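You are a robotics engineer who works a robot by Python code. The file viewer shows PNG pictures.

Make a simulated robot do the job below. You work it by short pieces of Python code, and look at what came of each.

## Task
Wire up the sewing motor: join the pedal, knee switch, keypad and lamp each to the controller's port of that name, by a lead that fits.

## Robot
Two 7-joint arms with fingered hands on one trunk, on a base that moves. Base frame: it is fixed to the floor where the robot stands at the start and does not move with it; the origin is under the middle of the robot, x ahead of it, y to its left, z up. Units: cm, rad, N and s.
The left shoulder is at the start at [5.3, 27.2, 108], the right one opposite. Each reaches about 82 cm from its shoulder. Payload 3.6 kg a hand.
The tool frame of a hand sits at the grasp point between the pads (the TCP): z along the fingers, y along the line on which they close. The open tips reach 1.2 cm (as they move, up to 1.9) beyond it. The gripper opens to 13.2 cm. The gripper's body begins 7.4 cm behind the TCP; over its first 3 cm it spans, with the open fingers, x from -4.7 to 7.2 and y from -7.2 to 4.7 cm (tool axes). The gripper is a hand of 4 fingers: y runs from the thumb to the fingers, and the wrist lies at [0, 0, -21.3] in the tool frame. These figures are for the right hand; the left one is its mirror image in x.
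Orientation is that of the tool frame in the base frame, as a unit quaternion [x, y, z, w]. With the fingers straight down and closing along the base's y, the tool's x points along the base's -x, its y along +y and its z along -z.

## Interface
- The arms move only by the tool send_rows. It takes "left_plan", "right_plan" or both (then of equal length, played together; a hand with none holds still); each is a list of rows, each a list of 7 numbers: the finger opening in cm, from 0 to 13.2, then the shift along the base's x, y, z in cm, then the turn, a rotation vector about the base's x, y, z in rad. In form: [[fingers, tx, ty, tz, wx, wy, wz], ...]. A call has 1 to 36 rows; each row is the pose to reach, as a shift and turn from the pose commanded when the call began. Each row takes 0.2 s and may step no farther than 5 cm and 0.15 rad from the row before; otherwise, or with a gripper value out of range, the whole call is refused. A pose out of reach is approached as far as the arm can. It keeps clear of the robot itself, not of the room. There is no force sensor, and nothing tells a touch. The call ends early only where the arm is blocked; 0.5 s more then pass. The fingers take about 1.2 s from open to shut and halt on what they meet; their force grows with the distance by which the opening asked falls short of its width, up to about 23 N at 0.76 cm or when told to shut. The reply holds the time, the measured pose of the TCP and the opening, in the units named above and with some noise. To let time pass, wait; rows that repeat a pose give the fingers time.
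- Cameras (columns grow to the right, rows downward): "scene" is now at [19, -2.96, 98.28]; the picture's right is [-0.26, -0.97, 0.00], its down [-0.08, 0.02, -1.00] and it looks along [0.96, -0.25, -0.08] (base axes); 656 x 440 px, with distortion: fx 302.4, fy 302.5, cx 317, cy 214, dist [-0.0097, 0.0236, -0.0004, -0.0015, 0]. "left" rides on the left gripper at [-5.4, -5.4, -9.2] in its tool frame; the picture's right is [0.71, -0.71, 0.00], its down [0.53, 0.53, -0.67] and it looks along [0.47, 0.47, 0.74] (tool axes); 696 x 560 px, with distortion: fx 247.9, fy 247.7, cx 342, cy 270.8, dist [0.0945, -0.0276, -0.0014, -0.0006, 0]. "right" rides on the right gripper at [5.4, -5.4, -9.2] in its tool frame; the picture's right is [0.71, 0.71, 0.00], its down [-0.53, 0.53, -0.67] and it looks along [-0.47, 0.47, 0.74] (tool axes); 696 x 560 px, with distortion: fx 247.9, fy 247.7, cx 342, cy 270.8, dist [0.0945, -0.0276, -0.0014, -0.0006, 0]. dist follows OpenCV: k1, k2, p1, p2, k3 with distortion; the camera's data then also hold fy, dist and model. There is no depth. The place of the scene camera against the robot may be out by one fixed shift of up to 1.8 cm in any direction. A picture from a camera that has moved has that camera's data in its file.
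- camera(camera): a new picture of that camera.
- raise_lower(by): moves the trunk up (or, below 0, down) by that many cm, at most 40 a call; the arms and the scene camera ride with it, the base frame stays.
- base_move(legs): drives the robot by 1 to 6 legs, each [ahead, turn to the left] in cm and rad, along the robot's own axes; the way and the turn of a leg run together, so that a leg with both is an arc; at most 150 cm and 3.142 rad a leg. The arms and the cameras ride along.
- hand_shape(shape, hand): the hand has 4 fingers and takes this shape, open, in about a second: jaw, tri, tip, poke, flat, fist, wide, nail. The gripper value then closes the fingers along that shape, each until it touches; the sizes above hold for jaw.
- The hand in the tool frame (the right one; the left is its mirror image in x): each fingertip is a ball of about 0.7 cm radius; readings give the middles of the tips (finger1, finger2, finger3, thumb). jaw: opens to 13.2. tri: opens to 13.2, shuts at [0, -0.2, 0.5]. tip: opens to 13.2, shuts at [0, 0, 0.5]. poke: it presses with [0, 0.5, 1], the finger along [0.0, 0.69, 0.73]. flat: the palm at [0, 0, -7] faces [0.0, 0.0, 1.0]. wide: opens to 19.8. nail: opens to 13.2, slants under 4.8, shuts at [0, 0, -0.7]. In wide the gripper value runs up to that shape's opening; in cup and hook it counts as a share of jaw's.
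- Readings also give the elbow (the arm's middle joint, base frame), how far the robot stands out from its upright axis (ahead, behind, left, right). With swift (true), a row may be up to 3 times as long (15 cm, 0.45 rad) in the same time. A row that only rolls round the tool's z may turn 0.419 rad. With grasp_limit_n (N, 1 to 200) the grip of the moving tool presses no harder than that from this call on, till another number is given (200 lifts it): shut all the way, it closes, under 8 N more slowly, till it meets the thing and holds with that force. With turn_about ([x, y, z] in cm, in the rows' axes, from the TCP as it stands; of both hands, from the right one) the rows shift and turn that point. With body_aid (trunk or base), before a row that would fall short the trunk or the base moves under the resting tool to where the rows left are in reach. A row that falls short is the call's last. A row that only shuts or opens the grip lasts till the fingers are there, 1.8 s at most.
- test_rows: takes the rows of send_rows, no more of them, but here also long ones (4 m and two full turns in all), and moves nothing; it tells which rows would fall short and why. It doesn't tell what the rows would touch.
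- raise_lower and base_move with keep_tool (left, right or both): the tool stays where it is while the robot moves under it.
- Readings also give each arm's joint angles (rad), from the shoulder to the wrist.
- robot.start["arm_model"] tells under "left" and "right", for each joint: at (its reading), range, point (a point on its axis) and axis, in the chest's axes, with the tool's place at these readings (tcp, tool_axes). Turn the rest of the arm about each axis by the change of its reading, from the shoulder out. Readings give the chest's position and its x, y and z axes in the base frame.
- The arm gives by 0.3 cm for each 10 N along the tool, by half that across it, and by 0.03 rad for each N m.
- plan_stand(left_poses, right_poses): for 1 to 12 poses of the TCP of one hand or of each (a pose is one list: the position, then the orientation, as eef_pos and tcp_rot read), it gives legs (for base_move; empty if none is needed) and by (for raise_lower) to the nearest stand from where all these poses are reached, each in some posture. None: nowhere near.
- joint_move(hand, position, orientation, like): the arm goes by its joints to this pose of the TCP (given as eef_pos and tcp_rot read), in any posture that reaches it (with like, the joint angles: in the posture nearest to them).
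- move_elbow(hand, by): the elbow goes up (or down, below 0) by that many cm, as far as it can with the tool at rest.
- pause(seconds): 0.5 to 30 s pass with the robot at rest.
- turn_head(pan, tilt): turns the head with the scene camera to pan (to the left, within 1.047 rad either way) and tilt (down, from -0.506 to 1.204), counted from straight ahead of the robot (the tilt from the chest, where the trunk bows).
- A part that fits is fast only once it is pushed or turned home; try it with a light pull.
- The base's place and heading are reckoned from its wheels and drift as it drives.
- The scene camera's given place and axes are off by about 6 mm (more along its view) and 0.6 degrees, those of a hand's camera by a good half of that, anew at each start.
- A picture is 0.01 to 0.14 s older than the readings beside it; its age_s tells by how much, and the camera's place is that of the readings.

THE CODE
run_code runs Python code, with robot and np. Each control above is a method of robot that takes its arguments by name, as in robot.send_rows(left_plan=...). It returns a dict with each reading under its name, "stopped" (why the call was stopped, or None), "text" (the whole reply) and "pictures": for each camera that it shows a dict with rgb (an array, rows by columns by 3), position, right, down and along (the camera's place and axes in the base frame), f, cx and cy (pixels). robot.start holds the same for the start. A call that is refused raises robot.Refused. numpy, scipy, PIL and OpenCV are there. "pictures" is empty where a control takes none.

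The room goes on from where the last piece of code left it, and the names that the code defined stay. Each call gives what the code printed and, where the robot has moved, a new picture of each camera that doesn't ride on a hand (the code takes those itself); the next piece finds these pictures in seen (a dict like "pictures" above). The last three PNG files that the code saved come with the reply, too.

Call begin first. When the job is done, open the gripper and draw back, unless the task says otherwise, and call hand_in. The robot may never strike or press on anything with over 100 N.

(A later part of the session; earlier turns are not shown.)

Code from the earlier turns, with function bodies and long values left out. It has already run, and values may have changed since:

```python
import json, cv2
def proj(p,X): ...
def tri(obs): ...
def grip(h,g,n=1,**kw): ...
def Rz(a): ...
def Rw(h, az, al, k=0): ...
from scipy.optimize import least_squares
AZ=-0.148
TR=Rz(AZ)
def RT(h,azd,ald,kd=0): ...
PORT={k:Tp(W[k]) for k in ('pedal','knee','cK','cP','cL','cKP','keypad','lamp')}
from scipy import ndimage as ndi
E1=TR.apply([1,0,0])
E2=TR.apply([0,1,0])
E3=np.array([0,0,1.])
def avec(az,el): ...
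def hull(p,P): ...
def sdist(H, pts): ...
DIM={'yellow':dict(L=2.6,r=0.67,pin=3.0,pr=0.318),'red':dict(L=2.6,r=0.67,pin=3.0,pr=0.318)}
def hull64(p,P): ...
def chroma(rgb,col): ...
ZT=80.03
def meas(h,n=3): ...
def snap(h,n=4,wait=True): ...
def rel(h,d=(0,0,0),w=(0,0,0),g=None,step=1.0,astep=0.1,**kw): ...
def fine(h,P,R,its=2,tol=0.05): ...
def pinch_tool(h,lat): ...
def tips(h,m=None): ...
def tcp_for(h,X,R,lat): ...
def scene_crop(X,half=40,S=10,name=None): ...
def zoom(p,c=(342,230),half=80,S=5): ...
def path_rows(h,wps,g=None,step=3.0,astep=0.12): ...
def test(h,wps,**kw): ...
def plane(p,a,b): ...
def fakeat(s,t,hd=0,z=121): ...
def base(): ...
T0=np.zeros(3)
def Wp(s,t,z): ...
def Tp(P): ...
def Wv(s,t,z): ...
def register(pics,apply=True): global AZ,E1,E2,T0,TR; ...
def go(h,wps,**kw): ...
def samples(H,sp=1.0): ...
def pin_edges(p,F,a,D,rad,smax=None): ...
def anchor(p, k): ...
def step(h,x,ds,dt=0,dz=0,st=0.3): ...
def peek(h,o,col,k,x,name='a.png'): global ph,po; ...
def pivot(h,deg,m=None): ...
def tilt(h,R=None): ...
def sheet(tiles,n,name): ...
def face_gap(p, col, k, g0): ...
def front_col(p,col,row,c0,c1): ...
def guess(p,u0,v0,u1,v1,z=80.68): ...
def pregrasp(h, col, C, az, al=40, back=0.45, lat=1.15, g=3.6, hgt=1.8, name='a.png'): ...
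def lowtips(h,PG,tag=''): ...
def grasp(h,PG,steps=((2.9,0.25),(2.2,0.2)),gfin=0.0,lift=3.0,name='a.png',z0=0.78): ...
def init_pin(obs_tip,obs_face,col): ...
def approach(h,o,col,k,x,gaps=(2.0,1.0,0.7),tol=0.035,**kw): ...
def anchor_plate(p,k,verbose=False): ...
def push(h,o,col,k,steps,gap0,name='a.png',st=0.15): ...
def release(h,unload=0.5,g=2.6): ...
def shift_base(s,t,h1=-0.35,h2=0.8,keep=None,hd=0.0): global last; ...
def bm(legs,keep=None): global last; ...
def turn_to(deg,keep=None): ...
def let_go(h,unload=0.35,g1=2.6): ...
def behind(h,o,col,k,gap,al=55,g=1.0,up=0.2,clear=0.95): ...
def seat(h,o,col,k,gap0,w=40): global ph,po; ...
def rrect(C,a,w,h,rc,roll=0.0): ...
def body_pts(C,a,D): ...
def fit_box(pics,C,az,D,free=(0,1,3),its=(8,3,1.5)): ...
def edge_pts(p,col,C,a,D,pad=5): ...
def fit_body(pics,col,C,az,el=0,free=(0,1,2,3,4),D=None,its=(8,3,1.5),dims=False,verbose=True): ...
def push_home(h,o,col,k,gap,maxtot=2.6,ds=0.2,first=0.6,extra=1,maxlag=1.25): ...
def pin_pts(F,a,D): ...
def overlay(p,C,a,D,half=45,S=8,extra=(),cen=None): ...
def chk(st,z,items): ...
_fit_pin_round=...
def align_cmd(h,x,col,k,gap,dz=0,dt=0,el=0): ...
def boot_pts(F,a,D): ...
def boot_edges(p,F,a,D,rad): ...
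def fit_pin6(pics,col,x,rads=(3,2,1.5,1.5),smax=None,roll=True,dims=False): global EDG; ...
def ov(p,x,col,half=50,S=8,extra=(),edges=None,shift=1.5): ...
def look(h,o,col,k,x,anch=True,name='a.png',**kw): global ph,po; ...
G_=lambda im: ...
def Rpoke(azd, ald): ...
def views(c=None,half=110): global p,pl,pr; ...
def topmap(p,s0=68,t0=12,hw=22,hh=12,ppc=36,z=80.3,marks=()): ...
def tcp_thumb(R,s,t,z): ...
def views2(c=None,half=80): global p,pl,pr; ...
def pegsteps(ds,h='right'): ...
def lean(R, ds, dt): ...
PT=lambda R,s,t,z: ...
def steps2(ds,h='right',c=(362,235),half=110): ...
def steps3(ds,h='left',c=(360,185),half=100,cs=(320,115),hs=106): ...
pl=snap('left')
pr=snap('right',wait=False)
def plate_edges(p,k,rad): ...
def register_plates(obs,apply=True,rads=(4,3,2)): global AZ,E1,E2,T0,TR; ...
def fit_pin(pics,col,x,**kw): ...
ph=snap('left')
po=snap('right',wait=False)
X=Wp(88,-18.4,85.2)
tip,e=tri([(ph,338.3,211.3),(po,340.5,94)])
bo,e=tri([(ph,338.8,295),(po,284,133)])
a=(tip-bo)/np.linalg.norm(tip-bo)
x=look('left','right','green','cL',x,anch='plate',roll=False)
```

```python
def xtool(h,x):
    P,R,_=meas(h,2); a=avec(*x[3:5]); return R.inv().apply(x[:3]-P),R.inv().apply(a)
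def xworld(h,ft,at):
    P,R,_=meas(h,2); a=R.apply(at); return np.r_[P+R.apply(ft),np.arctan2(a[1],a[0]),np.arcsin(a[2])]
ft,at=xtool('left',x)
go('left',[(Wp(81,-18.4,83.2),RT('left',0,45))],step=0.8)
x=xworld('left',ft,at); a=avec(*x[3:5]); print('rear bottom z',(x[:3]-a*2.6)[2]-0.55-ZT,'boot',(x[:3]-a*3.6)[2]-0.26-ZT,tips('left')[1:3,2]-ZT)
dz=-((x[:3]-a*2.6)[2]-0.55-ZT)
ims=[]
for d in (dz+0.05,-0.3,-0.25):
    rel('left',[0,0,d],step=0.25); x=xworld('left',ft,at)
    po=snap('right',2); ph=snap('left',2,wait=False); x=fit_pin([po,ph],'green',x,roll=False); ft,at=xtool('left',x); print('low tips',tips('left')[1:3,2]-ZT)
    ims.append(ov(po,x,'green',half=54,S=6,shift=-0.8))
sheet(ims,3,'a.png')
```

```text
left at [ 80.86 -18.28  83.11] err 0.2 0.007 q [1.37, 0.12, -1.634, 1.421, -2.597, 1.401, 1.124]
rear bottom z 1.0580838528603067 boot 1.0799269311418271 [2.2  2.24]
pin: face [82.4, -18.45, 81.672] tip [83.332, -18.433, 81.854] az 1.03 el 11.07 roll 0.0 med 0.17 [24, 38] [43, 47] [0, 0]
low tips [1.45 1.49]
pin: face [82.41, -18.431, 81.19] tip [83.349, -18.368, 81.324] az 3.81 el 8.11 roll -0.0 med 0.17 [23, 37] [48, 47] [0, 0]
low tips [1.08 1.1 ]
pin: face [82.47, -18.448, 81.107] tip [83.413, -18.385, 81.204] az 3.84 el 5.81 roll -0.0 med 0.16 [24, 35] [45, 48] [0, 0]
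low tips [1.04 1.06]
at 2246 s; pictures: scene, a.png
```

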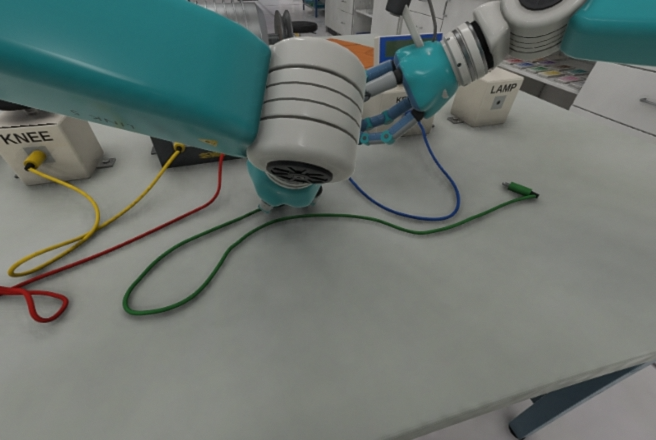

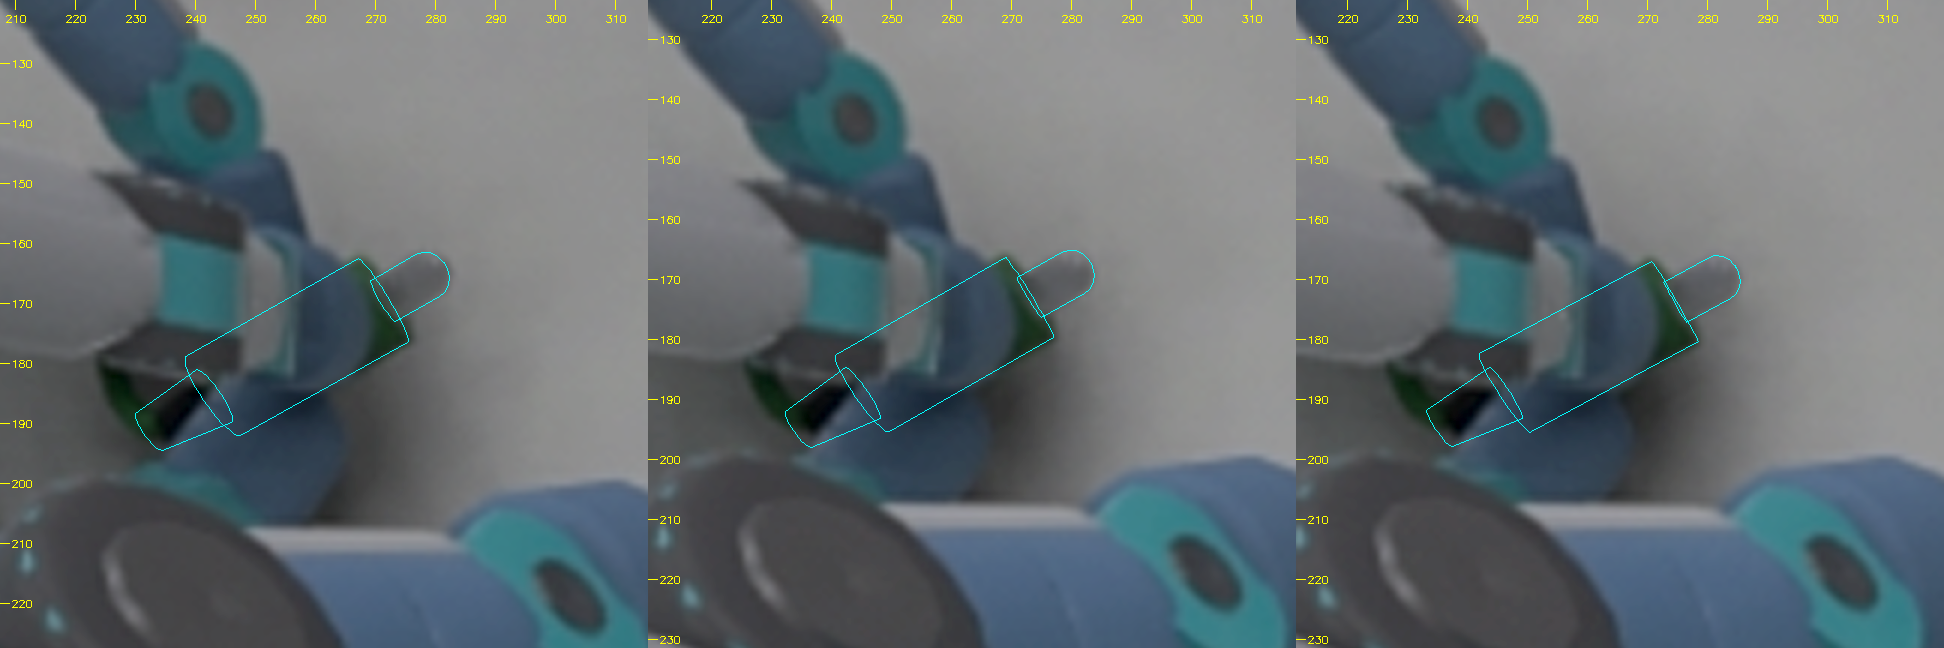

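```python
h='left'
rel(h,[0,0,0.3],g=1.7); rel(h,[0,0,0.1],g=2.15)
ph=snap(h,3); C=x[:3]-avec(x[3],0)*1.3; C[2]=ZT+0.55
xb=fit_body([ph],'green',C,AZ,free=(0,1,3),its=(6,3,1.5))
PG=dict(C=xb[:3],a=avec(xb[3],0)); lowtips(h,PG,'open')
po=snap('right',2)
sheet([overlay(ph,xb[:3],PG['a'],DIM['green'],half=60,S=7),overlay(po,xb[:3],PG['a'],DIM['green'],half=60,S=7)],2,'a.png')
```

```text
fit [80.92, -18.468, 80.58] az -7.73 el 0.0 L,r [2.6, 0.55] rms 0.44 [188]
open low tips: along -0.52 lateral -0.02 z [0.78 0.76] half span 1.26 gap 2.12 [-1.69  0.01  0.58 -0.    1.74  0.54  1.81  0.    0.54  0.11 -1.76  0.48]
at 2252 s; pictures: scene, a.png
```

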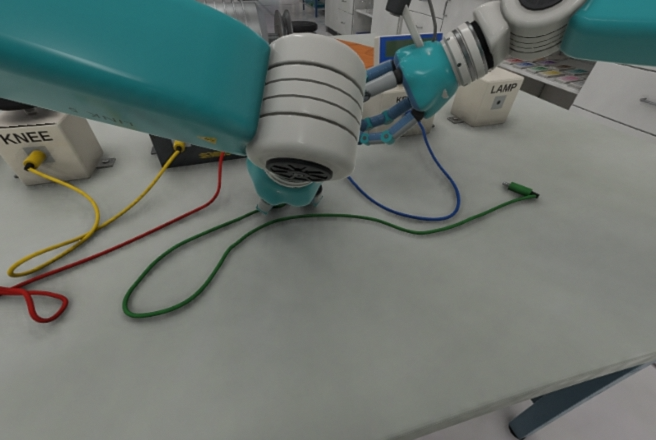

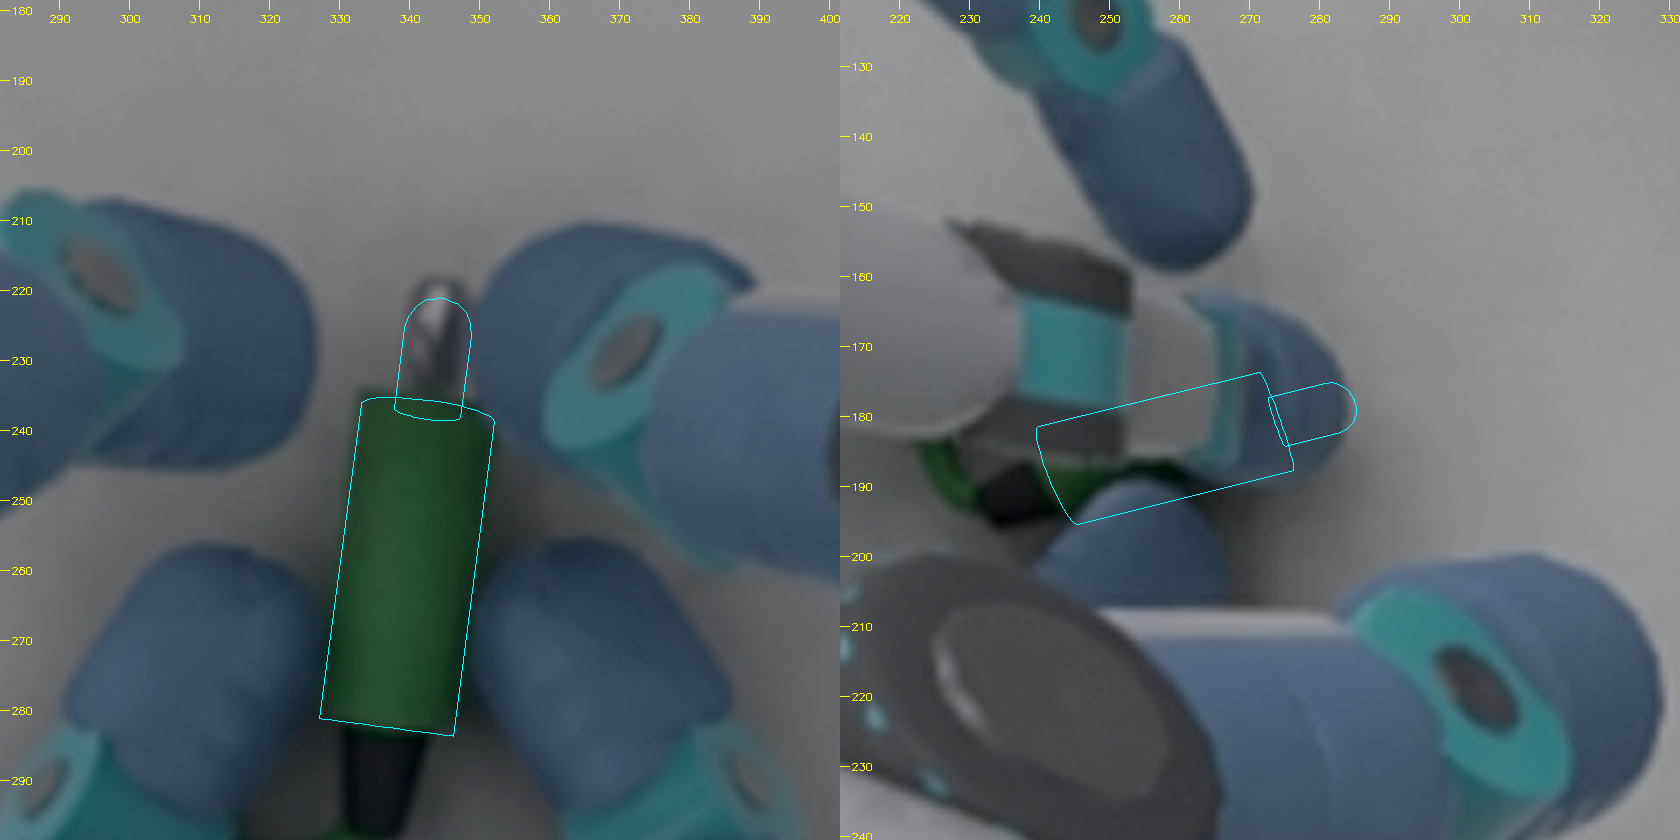

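```python
for g,dz in((1.8,-0.2),(1.45,-0.2),(1.1,-0.1)):
    rel(h,[0,0,dz],g=g); lowtips(h,PG,str(g))
grip(h,0.6,n=2); lowtips(h,PG,'shut')
rel(h,[0,0,2],step=0.5); lowtips(h,PG,'up')
go('left',[(Wp(86,-18.4,85.6),RT('left',0,45))],step=1.0)
P,R,_=meas(h); x=np.r_[P+Wv(1.55,0,-1.0),AZ,np.radians(3)]
ph=snap('left'); po=snap('right',wait=False)
x=fit_pin([po,ph],'green',x,roll=False,rads=(6,4,3))
x=look('left','right','green','cL',x,anch='plate',roll=False); print(tips('left'))
```

```text
1.8 low tips: along -0.62 lateral -0.03 z [0.89 0.82] half span 1.06 gap 1.85 [-1.09 -0.01  0.39  0.01  1.46  0.43  1.59  0.04  0.42  0.05 -1.23  0.42]
1.45 low tips: along -0.46 lateral 0.03 z [0.74 0.74] half span 1.1 gap 1.42 [-1.35  0.05  0.54 -0.03  1.55  0.53  1.53 -0.01  0.55 -0.1  -1.4   0.58]
1.1 low tips: along -0.36 lateral -0.01 z [0.77 0.74] half span 1.02 gap 1.12 [-1.21  0.05  0.54 -0.02  1.4   0.6   1.43 -0.03  0.64  0.02 -1.23  0.56]
shut low tips: along -0.31 lateral -0.01 z [0.85 0.66] half span 0.93 gap 0.95 [-0.46 -0.01  0.26 -0.05  1.21  0.49  1.33 -0.03  0.67  0.01 -0.69  0.3 ]
up low tips: along -0.5 lateral -0.25 z [2.4  2.37] half span 0.97 gap 0.91 [-0.42  0.01  0.18  0.06  1.34  0.56  1.44 -0.03  0.61  0.01 -0.76  0.3 ]
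left at [ 86.22 -18.2   85.53] err 0.31 0.003 q [1.415, 0.134, -1.587, 1.272, -2.531, 1.295, 0.984]
pin: face [87.906, -18.201, 84.402] tip [88.853, -18.208, 84.486] az -0.4 el 5.13 roll 0.0 med 0.11 [23, 30] [33, 28] [9, 31]
  plate anchor [-0.05  0.02] 129 0.15
  plate anchor [-0.05  0.08] 135 0.24
pin: face [87.859, -18.103, 84.314] tip [88.804, -18.095, 84.406] az 0.49 el 5.55 roll 0.0 med 0.1 [23, 32] [26, 25] [9, 32]
  tip - port [-3.206, 0.261, -0.034]
[[ 86.99 -17.5   85.63]
 [ 85.97 -17.22  84.45]
 [ 86.07 -19.09  84.48]
 [ 87.09 -18.91  85.72]]
at 2268 s; pictures: scene, a.png
```

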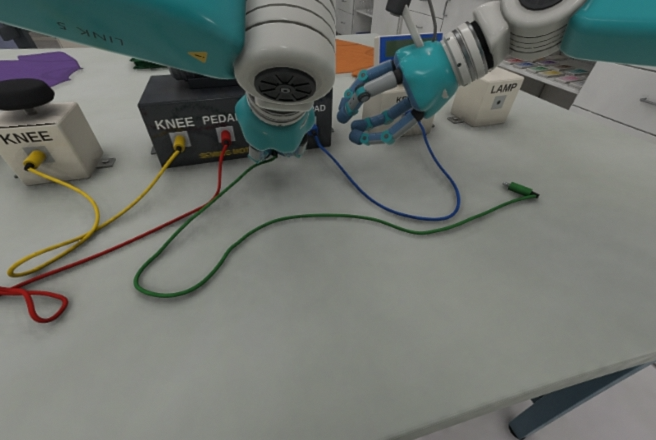

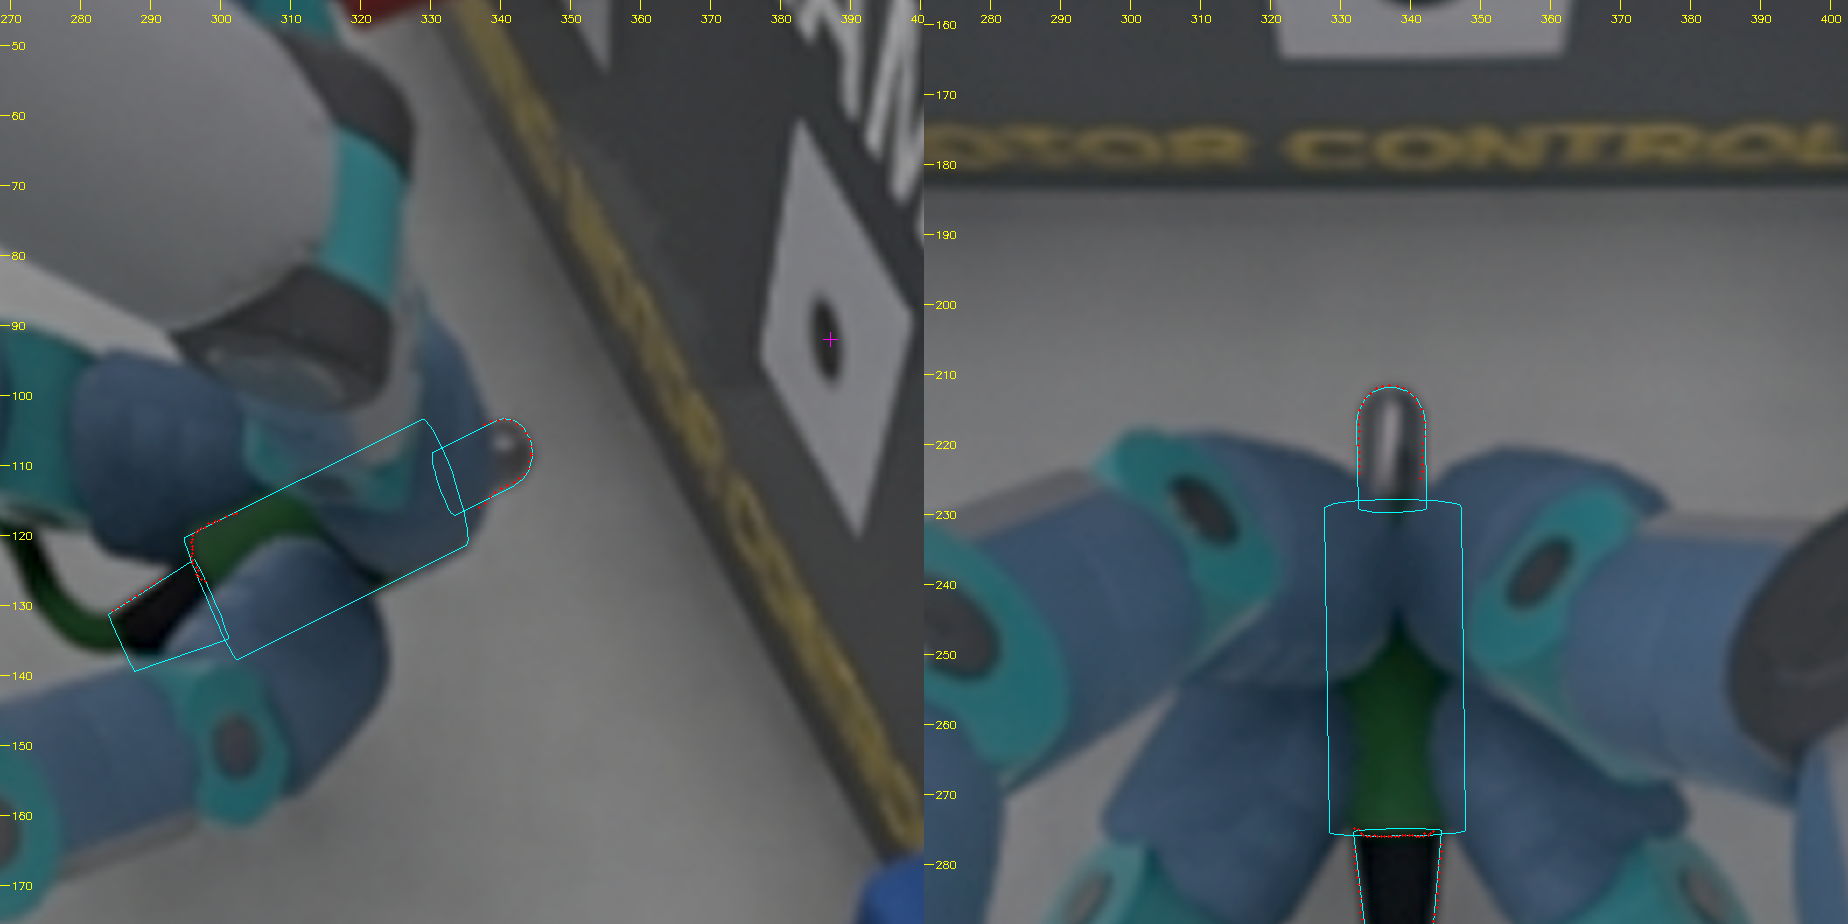

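```python
ft,at=xtool(h,x)
go('left',[(Wp(81,-18.4,82.8),RT('left',0,43))],step=0.8)
T=tips(h); rel(h,[0,0,ZT+0.85-T[1:3,2].mean()],step=0.3); x=xworld(h,ft,at)
rel(h,[0,0,0.1],g=1.6); rel(h,[0,0,0.15],g=2.2)
ph=snap(h,3); C=x[:3]-avec(x[3],0)*1.3; C[2]=ZT+0.55
xb=fit_body([ph],'green',C,AZ,free=(0,1,3),its=(6,3,1.5))
PG=dict(C=xb[:3],a=avec(xb[3],0)); m,mid=lowtips(h,PG,'open')
# new pose: more tilt about the low tips, and further back
Rn=Rw(h,xb[3]*0.5+AZ*0.5,np.radians(48)); tgt=PG['C']-PG['a']*0.92; tgt[2]=ZT+0.8
Pn=tgt-Rn.apply(m[1].inv().apply(mid-m[0])); go(h,[(Pn,Rn)],step=0.2,astep=0.03)
ph=snap(h,3); xb=fit_body([ph],'green',xb[:3],xb[3],free=(0,1,3),its=(6,3,1.5)); PG=dict(C=xb[:3],a=avec(xb[3],0)); m,mid=lowtips(h,PG,'moved')
po=snap('right',2)
sheet([overlay(ph,xb[:3],PG['a'],DIM['green'],half=60,S=7),overlay(po,xb[:3],PG['a'],DIM['green'],half=60,S=7)],2,'a.png')
```

```text
left at [ 80.99 -18.4   82.97] err 0.17 0.01 q [1.365, 0.117, -1.618, 1.395, -2.567, 1.391, 1.093]
fit [81.089, -18.4, 80.58] az -0.42 el 0.0 L,r [2.6, 0.55] rms 0.36 [150]
open low tips: along -0.39 lateral -0.15 z [1.   0.98] half span 0.93 gap 2.15 [-1.84 -0.09  0.5   0.02  1.35  0.39  1.35  0.04  0.4   0.02 -1.83  0.46]
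left at [ 80.5  -18.29  81.96] err 0.18 0.008 q [1.393, 0.094, -1.71, 1.417, -2.613, 1.4, 1.206]
fit [80.541, -18.445, 80.58] az -4.28 el 0.0 L,r [2.6, 0.55] rms 0.32 [172]
moved low tips: along -0.65 lateral 0.04 z [0.75 0.63] half span 1.27 gap 2.2 [-1.84 -0.09  0.5  -0.05  1.7   0.51  1.83 -0.03  0.56  0.02 -1.83  0.46]
at 2281 s; pictures: scene, a.png
```

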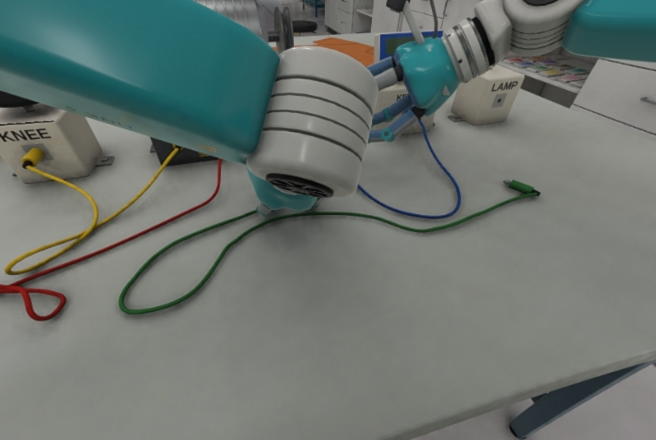

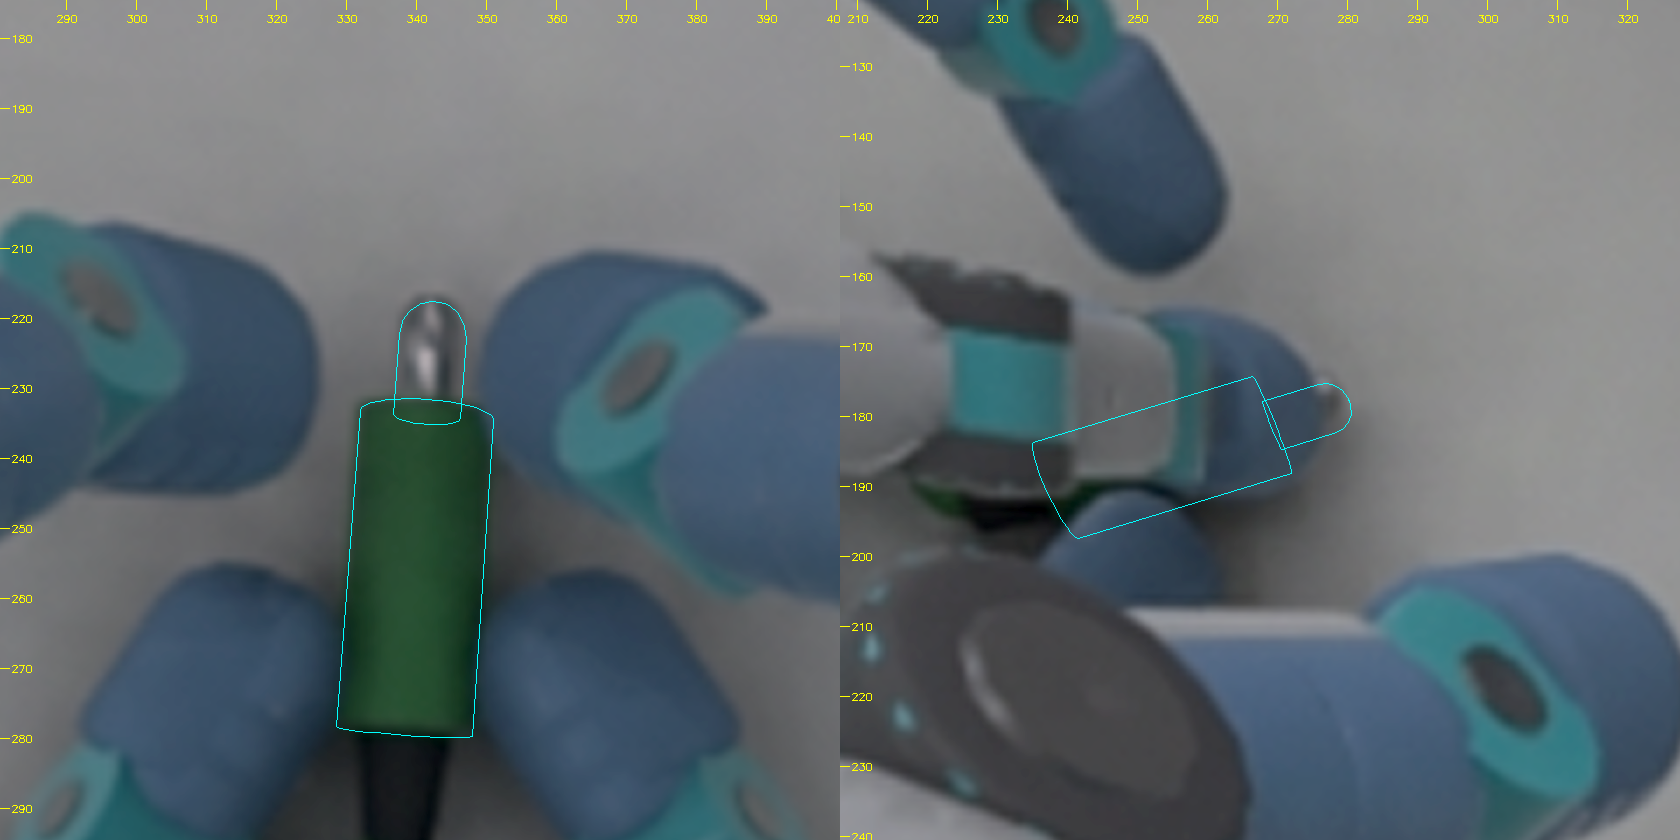

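```python
rel(h,Wv(-0.3,0,0.08),step=0.15)
ph=snap(h,3); xb=fit_body([ph],'green',xb[:3],xb[3],free=(0,1,3),its=(6,3,1.5)); PG=dict(C=xb[:3],a=avec(xb[3],0)); m,mid=lowtips(h,PG,'moved')
for g,dz in((1.8,-0.2),(1.45,-0.18),(1.1,-0.08)):
    rel(h,[0,0,dz],g=g); lowtips(h,PG,str(g))
grip(h,0.3,n=2); lowtips(h,PG,'shut')
rel(h,[0,0,2],step=0.5); lowtips(h,PG,'up')
go('left',[(Wp(86,-18.4,85.5),RT('left',0,46))],step=1.0)
P,R,_=meas(h); x=np.r_[P+Wv(1.95,0,-1.0),AZ,np.radians(3)]
ph=snap('left'); po=snap('right',wait=False)
x=fit_pin([po,ph],'green',x,roll=False,rads=(6,4,3))
x=look('left','right','green','cL',x,anch='plate',roll=False); print(tips('left'))
```

```text
fit [80.139, -18.323, 80.58] az -6.29 el 0.0 L,r [2.6, 0.55] rms 0.32 [182]
moved low tips: along -0.52 lateral 0.09 z [0.67 0.77] half span 1.23 gap 2.19 [-1.84 -0.09  0.5   0.03  1.84  0.49  1.69  0.03  0.46  0.02 -1.83  0.46]
1.8 low tips: along -0.56 lateral 0.06 z [0.73 0.67] half span 1.1 gap 1.74 [-1.53 -0.02  0.47  0.01  1.55  0.59  1.58  0.02  0.62  0.04 -1.54  0.52]
1.45 low tips: along -0.41 lateral -0.03 z [0.71 0.69] half span 1.06 gap 1.45 [-1.27  0.01  0.5   0.03  1.52  0.47  1.51  0.    0.52  0.   -1.4   0.43]
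1.1 low tips: along -0.47 lateral 0.2 z [0.67 0.69] half span 0.98 gap 1.07 [-1.05  0.05  0.46  0.04  1.43  0.62  1.38  0.    0.65  0.01 -1.22  0.55]
shut low tips: along -0.52 lateral 0.23 z [0.85 0.83] half span 0.87 gap 1.0 [-0.42 -0.04  0.16 -0.01  1.24  0.46  1.2   0.    0.51  0.07 -0.55  0.19]
up low tips: along -0.33 lateral 0.04 z [2.51 2.49] half span 0.87 gap 0.91 [-0.42 -0.04  0.16 -0.01  1.24  0.46  1.2   0.    0.51  0.07 -0.55  0.19]
left at [ 86.04 -18.23  85.67] err 0.24 0.013 q [1.459, 0.133, -1.653, 1.288, -2.508, 1.278, 1.045]
pin: face [87.624, -18.283, 84.341] tip [88.572, -18.279, 84.405] az 0.26 el 3.88 roll 0.0 med 0.18 [28, 33] [94, 40] [13, 29]
  plate anchor [-0.05  0.02] 129 0.16
  plate anchor [-0.06 -0.1 ] 136 0.15
pin: face [87.709, -18.215, 84.28] tip [88.657, -18.211, 84.34] az 0.23 el 3.62 roll 0.0 med 0.08 [26, 33] [79, 40] [10, 30]
  tip - port [-3.353, 0.145, -0.1]
[[ 86.35 -17.97  85.79]
 [ 85.75 -17.35  84.72]
 [ 85.79 -19.08  84.69]
 [ 86.44 -18.65  85.77]]
at 2314 s; pictures: scene, a.png
```

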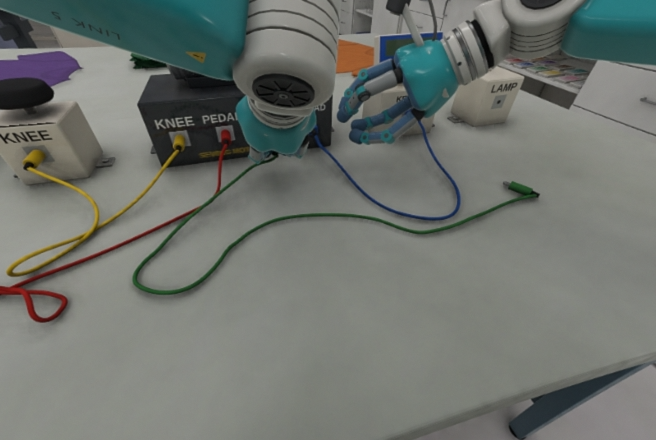

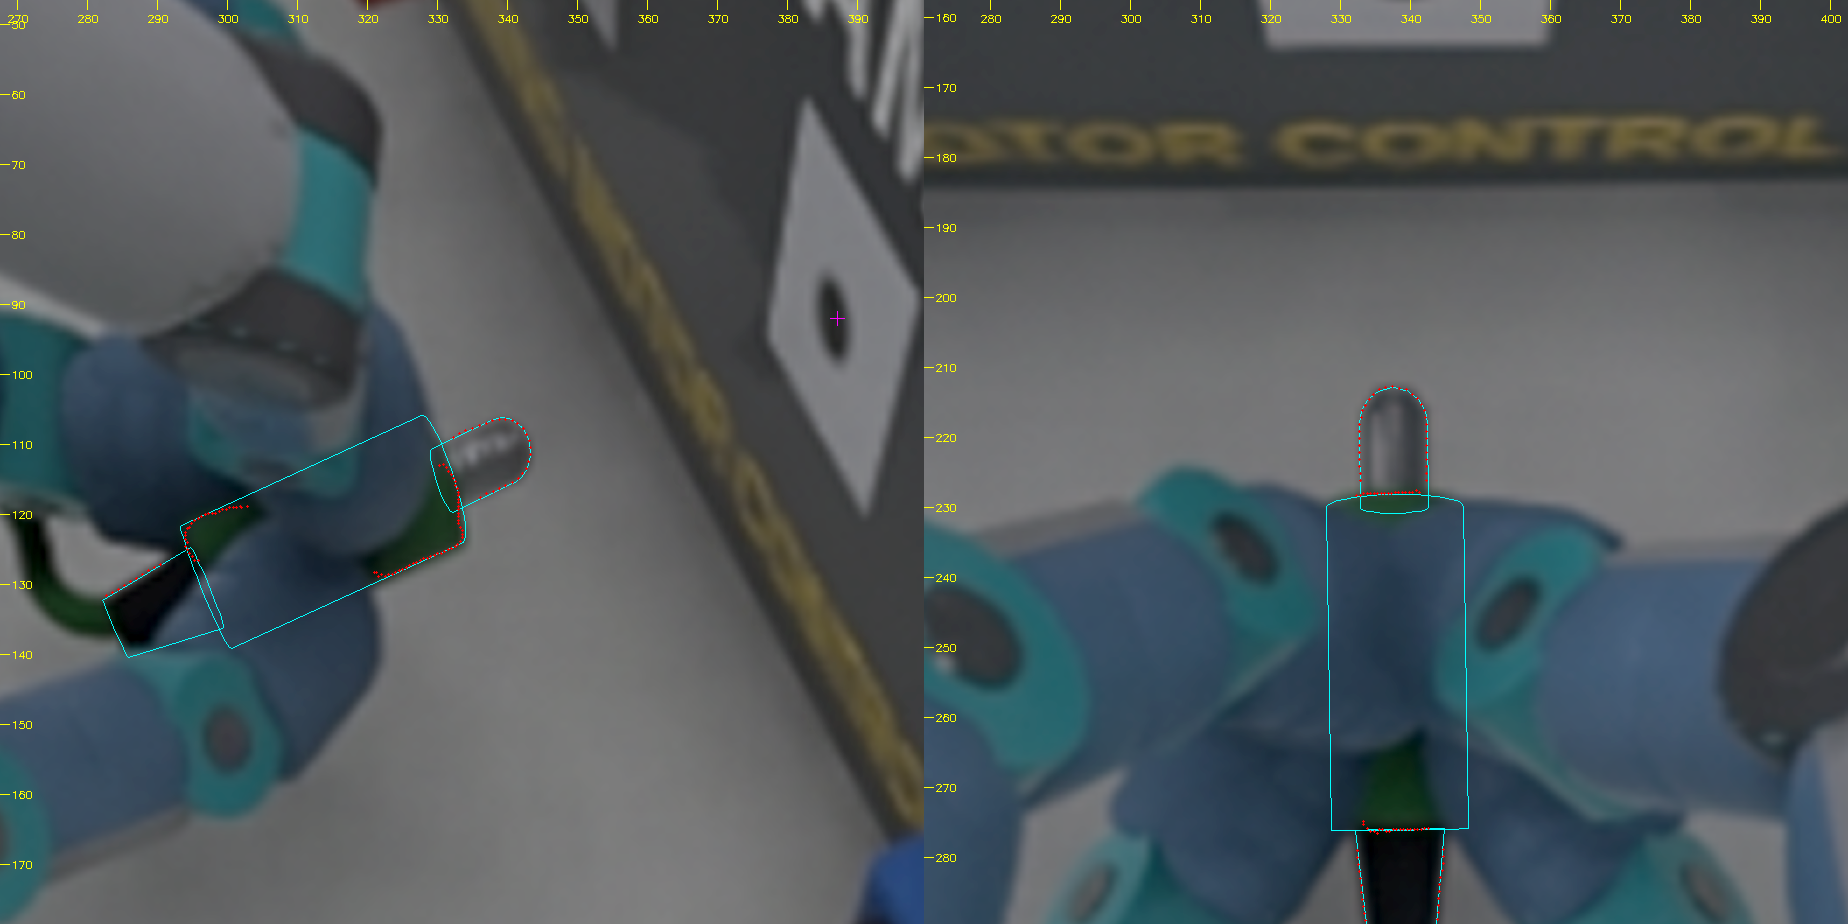

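```python
o='right'; col='green'; k='cL'
d,w,x=align_cmd(h,x,col,k,1.2); rel(h,d,w,step=0.5); x=look(h,o,col,k,x,anch='plate',roll=False,name='b.png')
d,w,x=align_cmd(h,x,col,k,0.45); rel(h,d,w,step=0.3); x=look(h,o,col,k,x,anch='plate',roll=False)
```

```text
plate anchor [-0.05  0.02] 129 0.16
  plate anchor [-0.05 -0.03] 116 0.06
pin: face [89.907, -18.415, 84.397] tip [90.857, -18.412, 84.411] az 0.17 el 0.86 roll 0.0 med 0.15 [11, 33] [67, 38] [10, 29]
  tip - port [-1.153, -0.056, -0.029]
  plate anchor [-0.05  0.01] 102 0.22
  plate anchor [-0.14  0.02] 111 0.25
pin: face [90.584, -18.385, 84.363] tip [91.534, -18.385, 84.348] az -0.02 el -0.88 roll 0.0 med 0.18 [23, 33] [70, 41] [8, 27]
  tip - port [-0.476, -0.029, -0.092]
at 2329 s; pictures: scene, b.png, a.png
```

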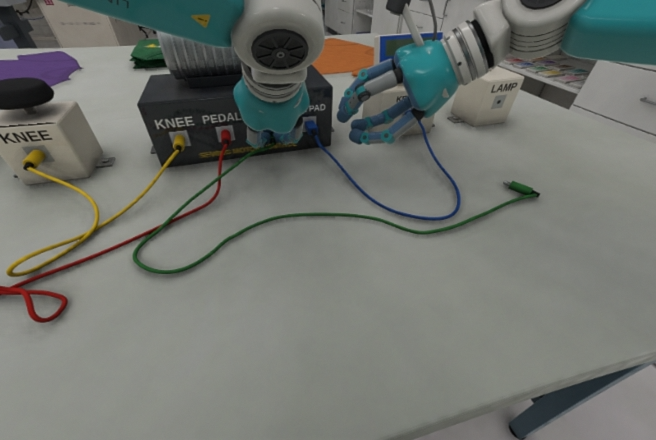

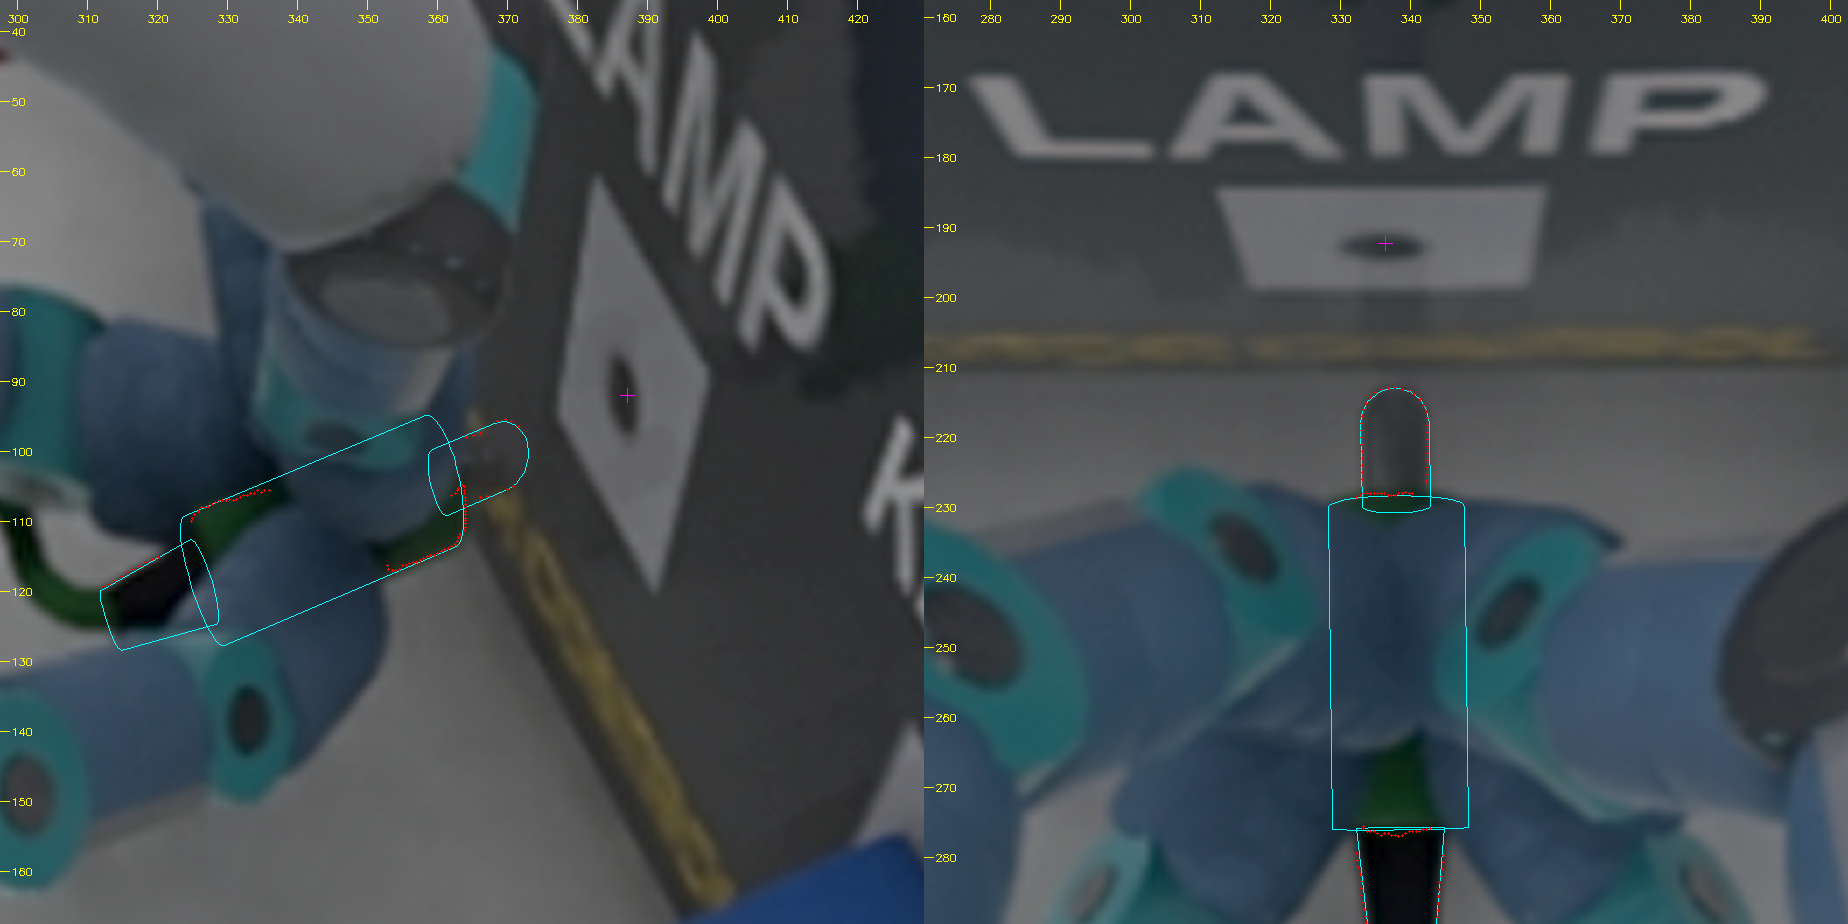

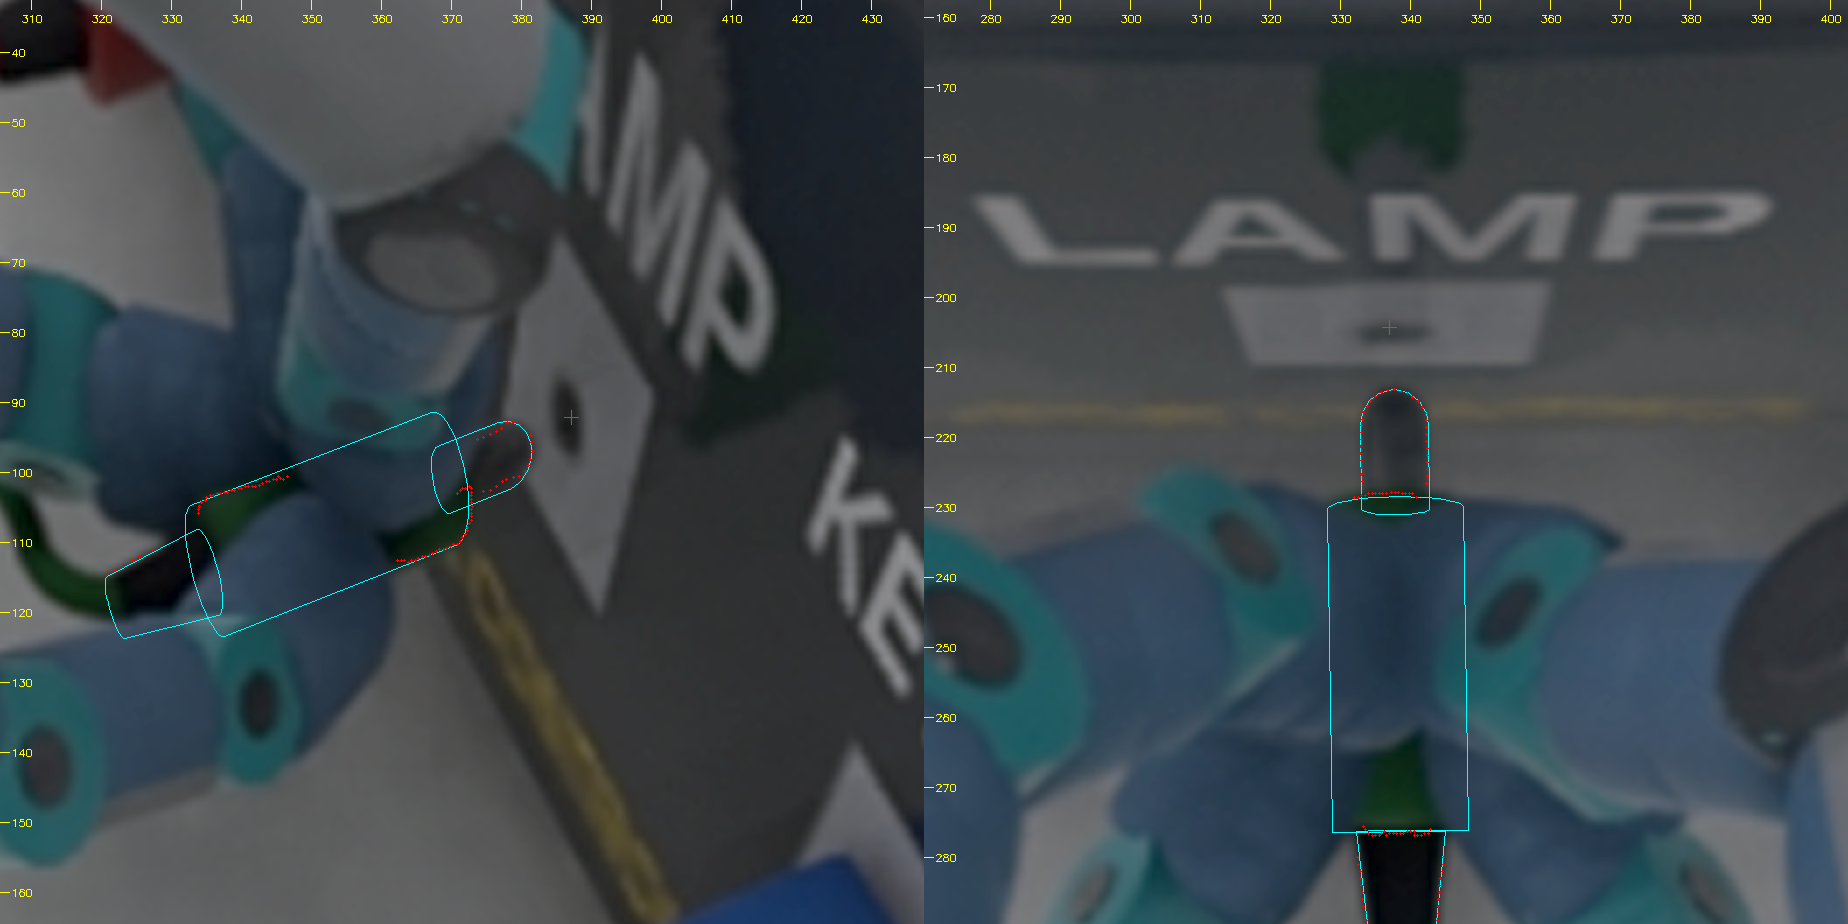

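```python
x=step(h,x,0.35,dt=0.02,dz=0.07); x=look(h,o,col,k,x,anch='plate',roll=False,name='b.png')
gap=PORT[k][0]-Tp(x[:3])[0]; print(gap)
gap=push(h,o,col,k,[0.3,0.25,0.25],gap)
```

```text
plate anchor [-0.07 -0.01] 95 0.22
  plate anchor [-0.06 -0.11] 105 0.24
pin: face [90.895, -18.33, 84.437] tip [91.845, -18.331, 84.41] az -0.03 el -1.65 roll 0.0 med 0.17 [23, 32] [69, 39] [8, 30]
  tip - port [-0.165, 0.025, -0.03]
1.1147799444474487
sent 0.3 hand [ 0.19 -0.08  0.15] gap 0.84 tilt deg [-0.6 -0. ]
sent 0.55 hand [0.33 0.   0.04] gap 0.71 tilt deg [-0.9 -0. ]
sent 0.8 hand [ 0.41 -0.15 -0.03] gap 0.61 tilt deg [-0.3  0.1]
at 2350 s; pictures: scene, b.png, a.png
```

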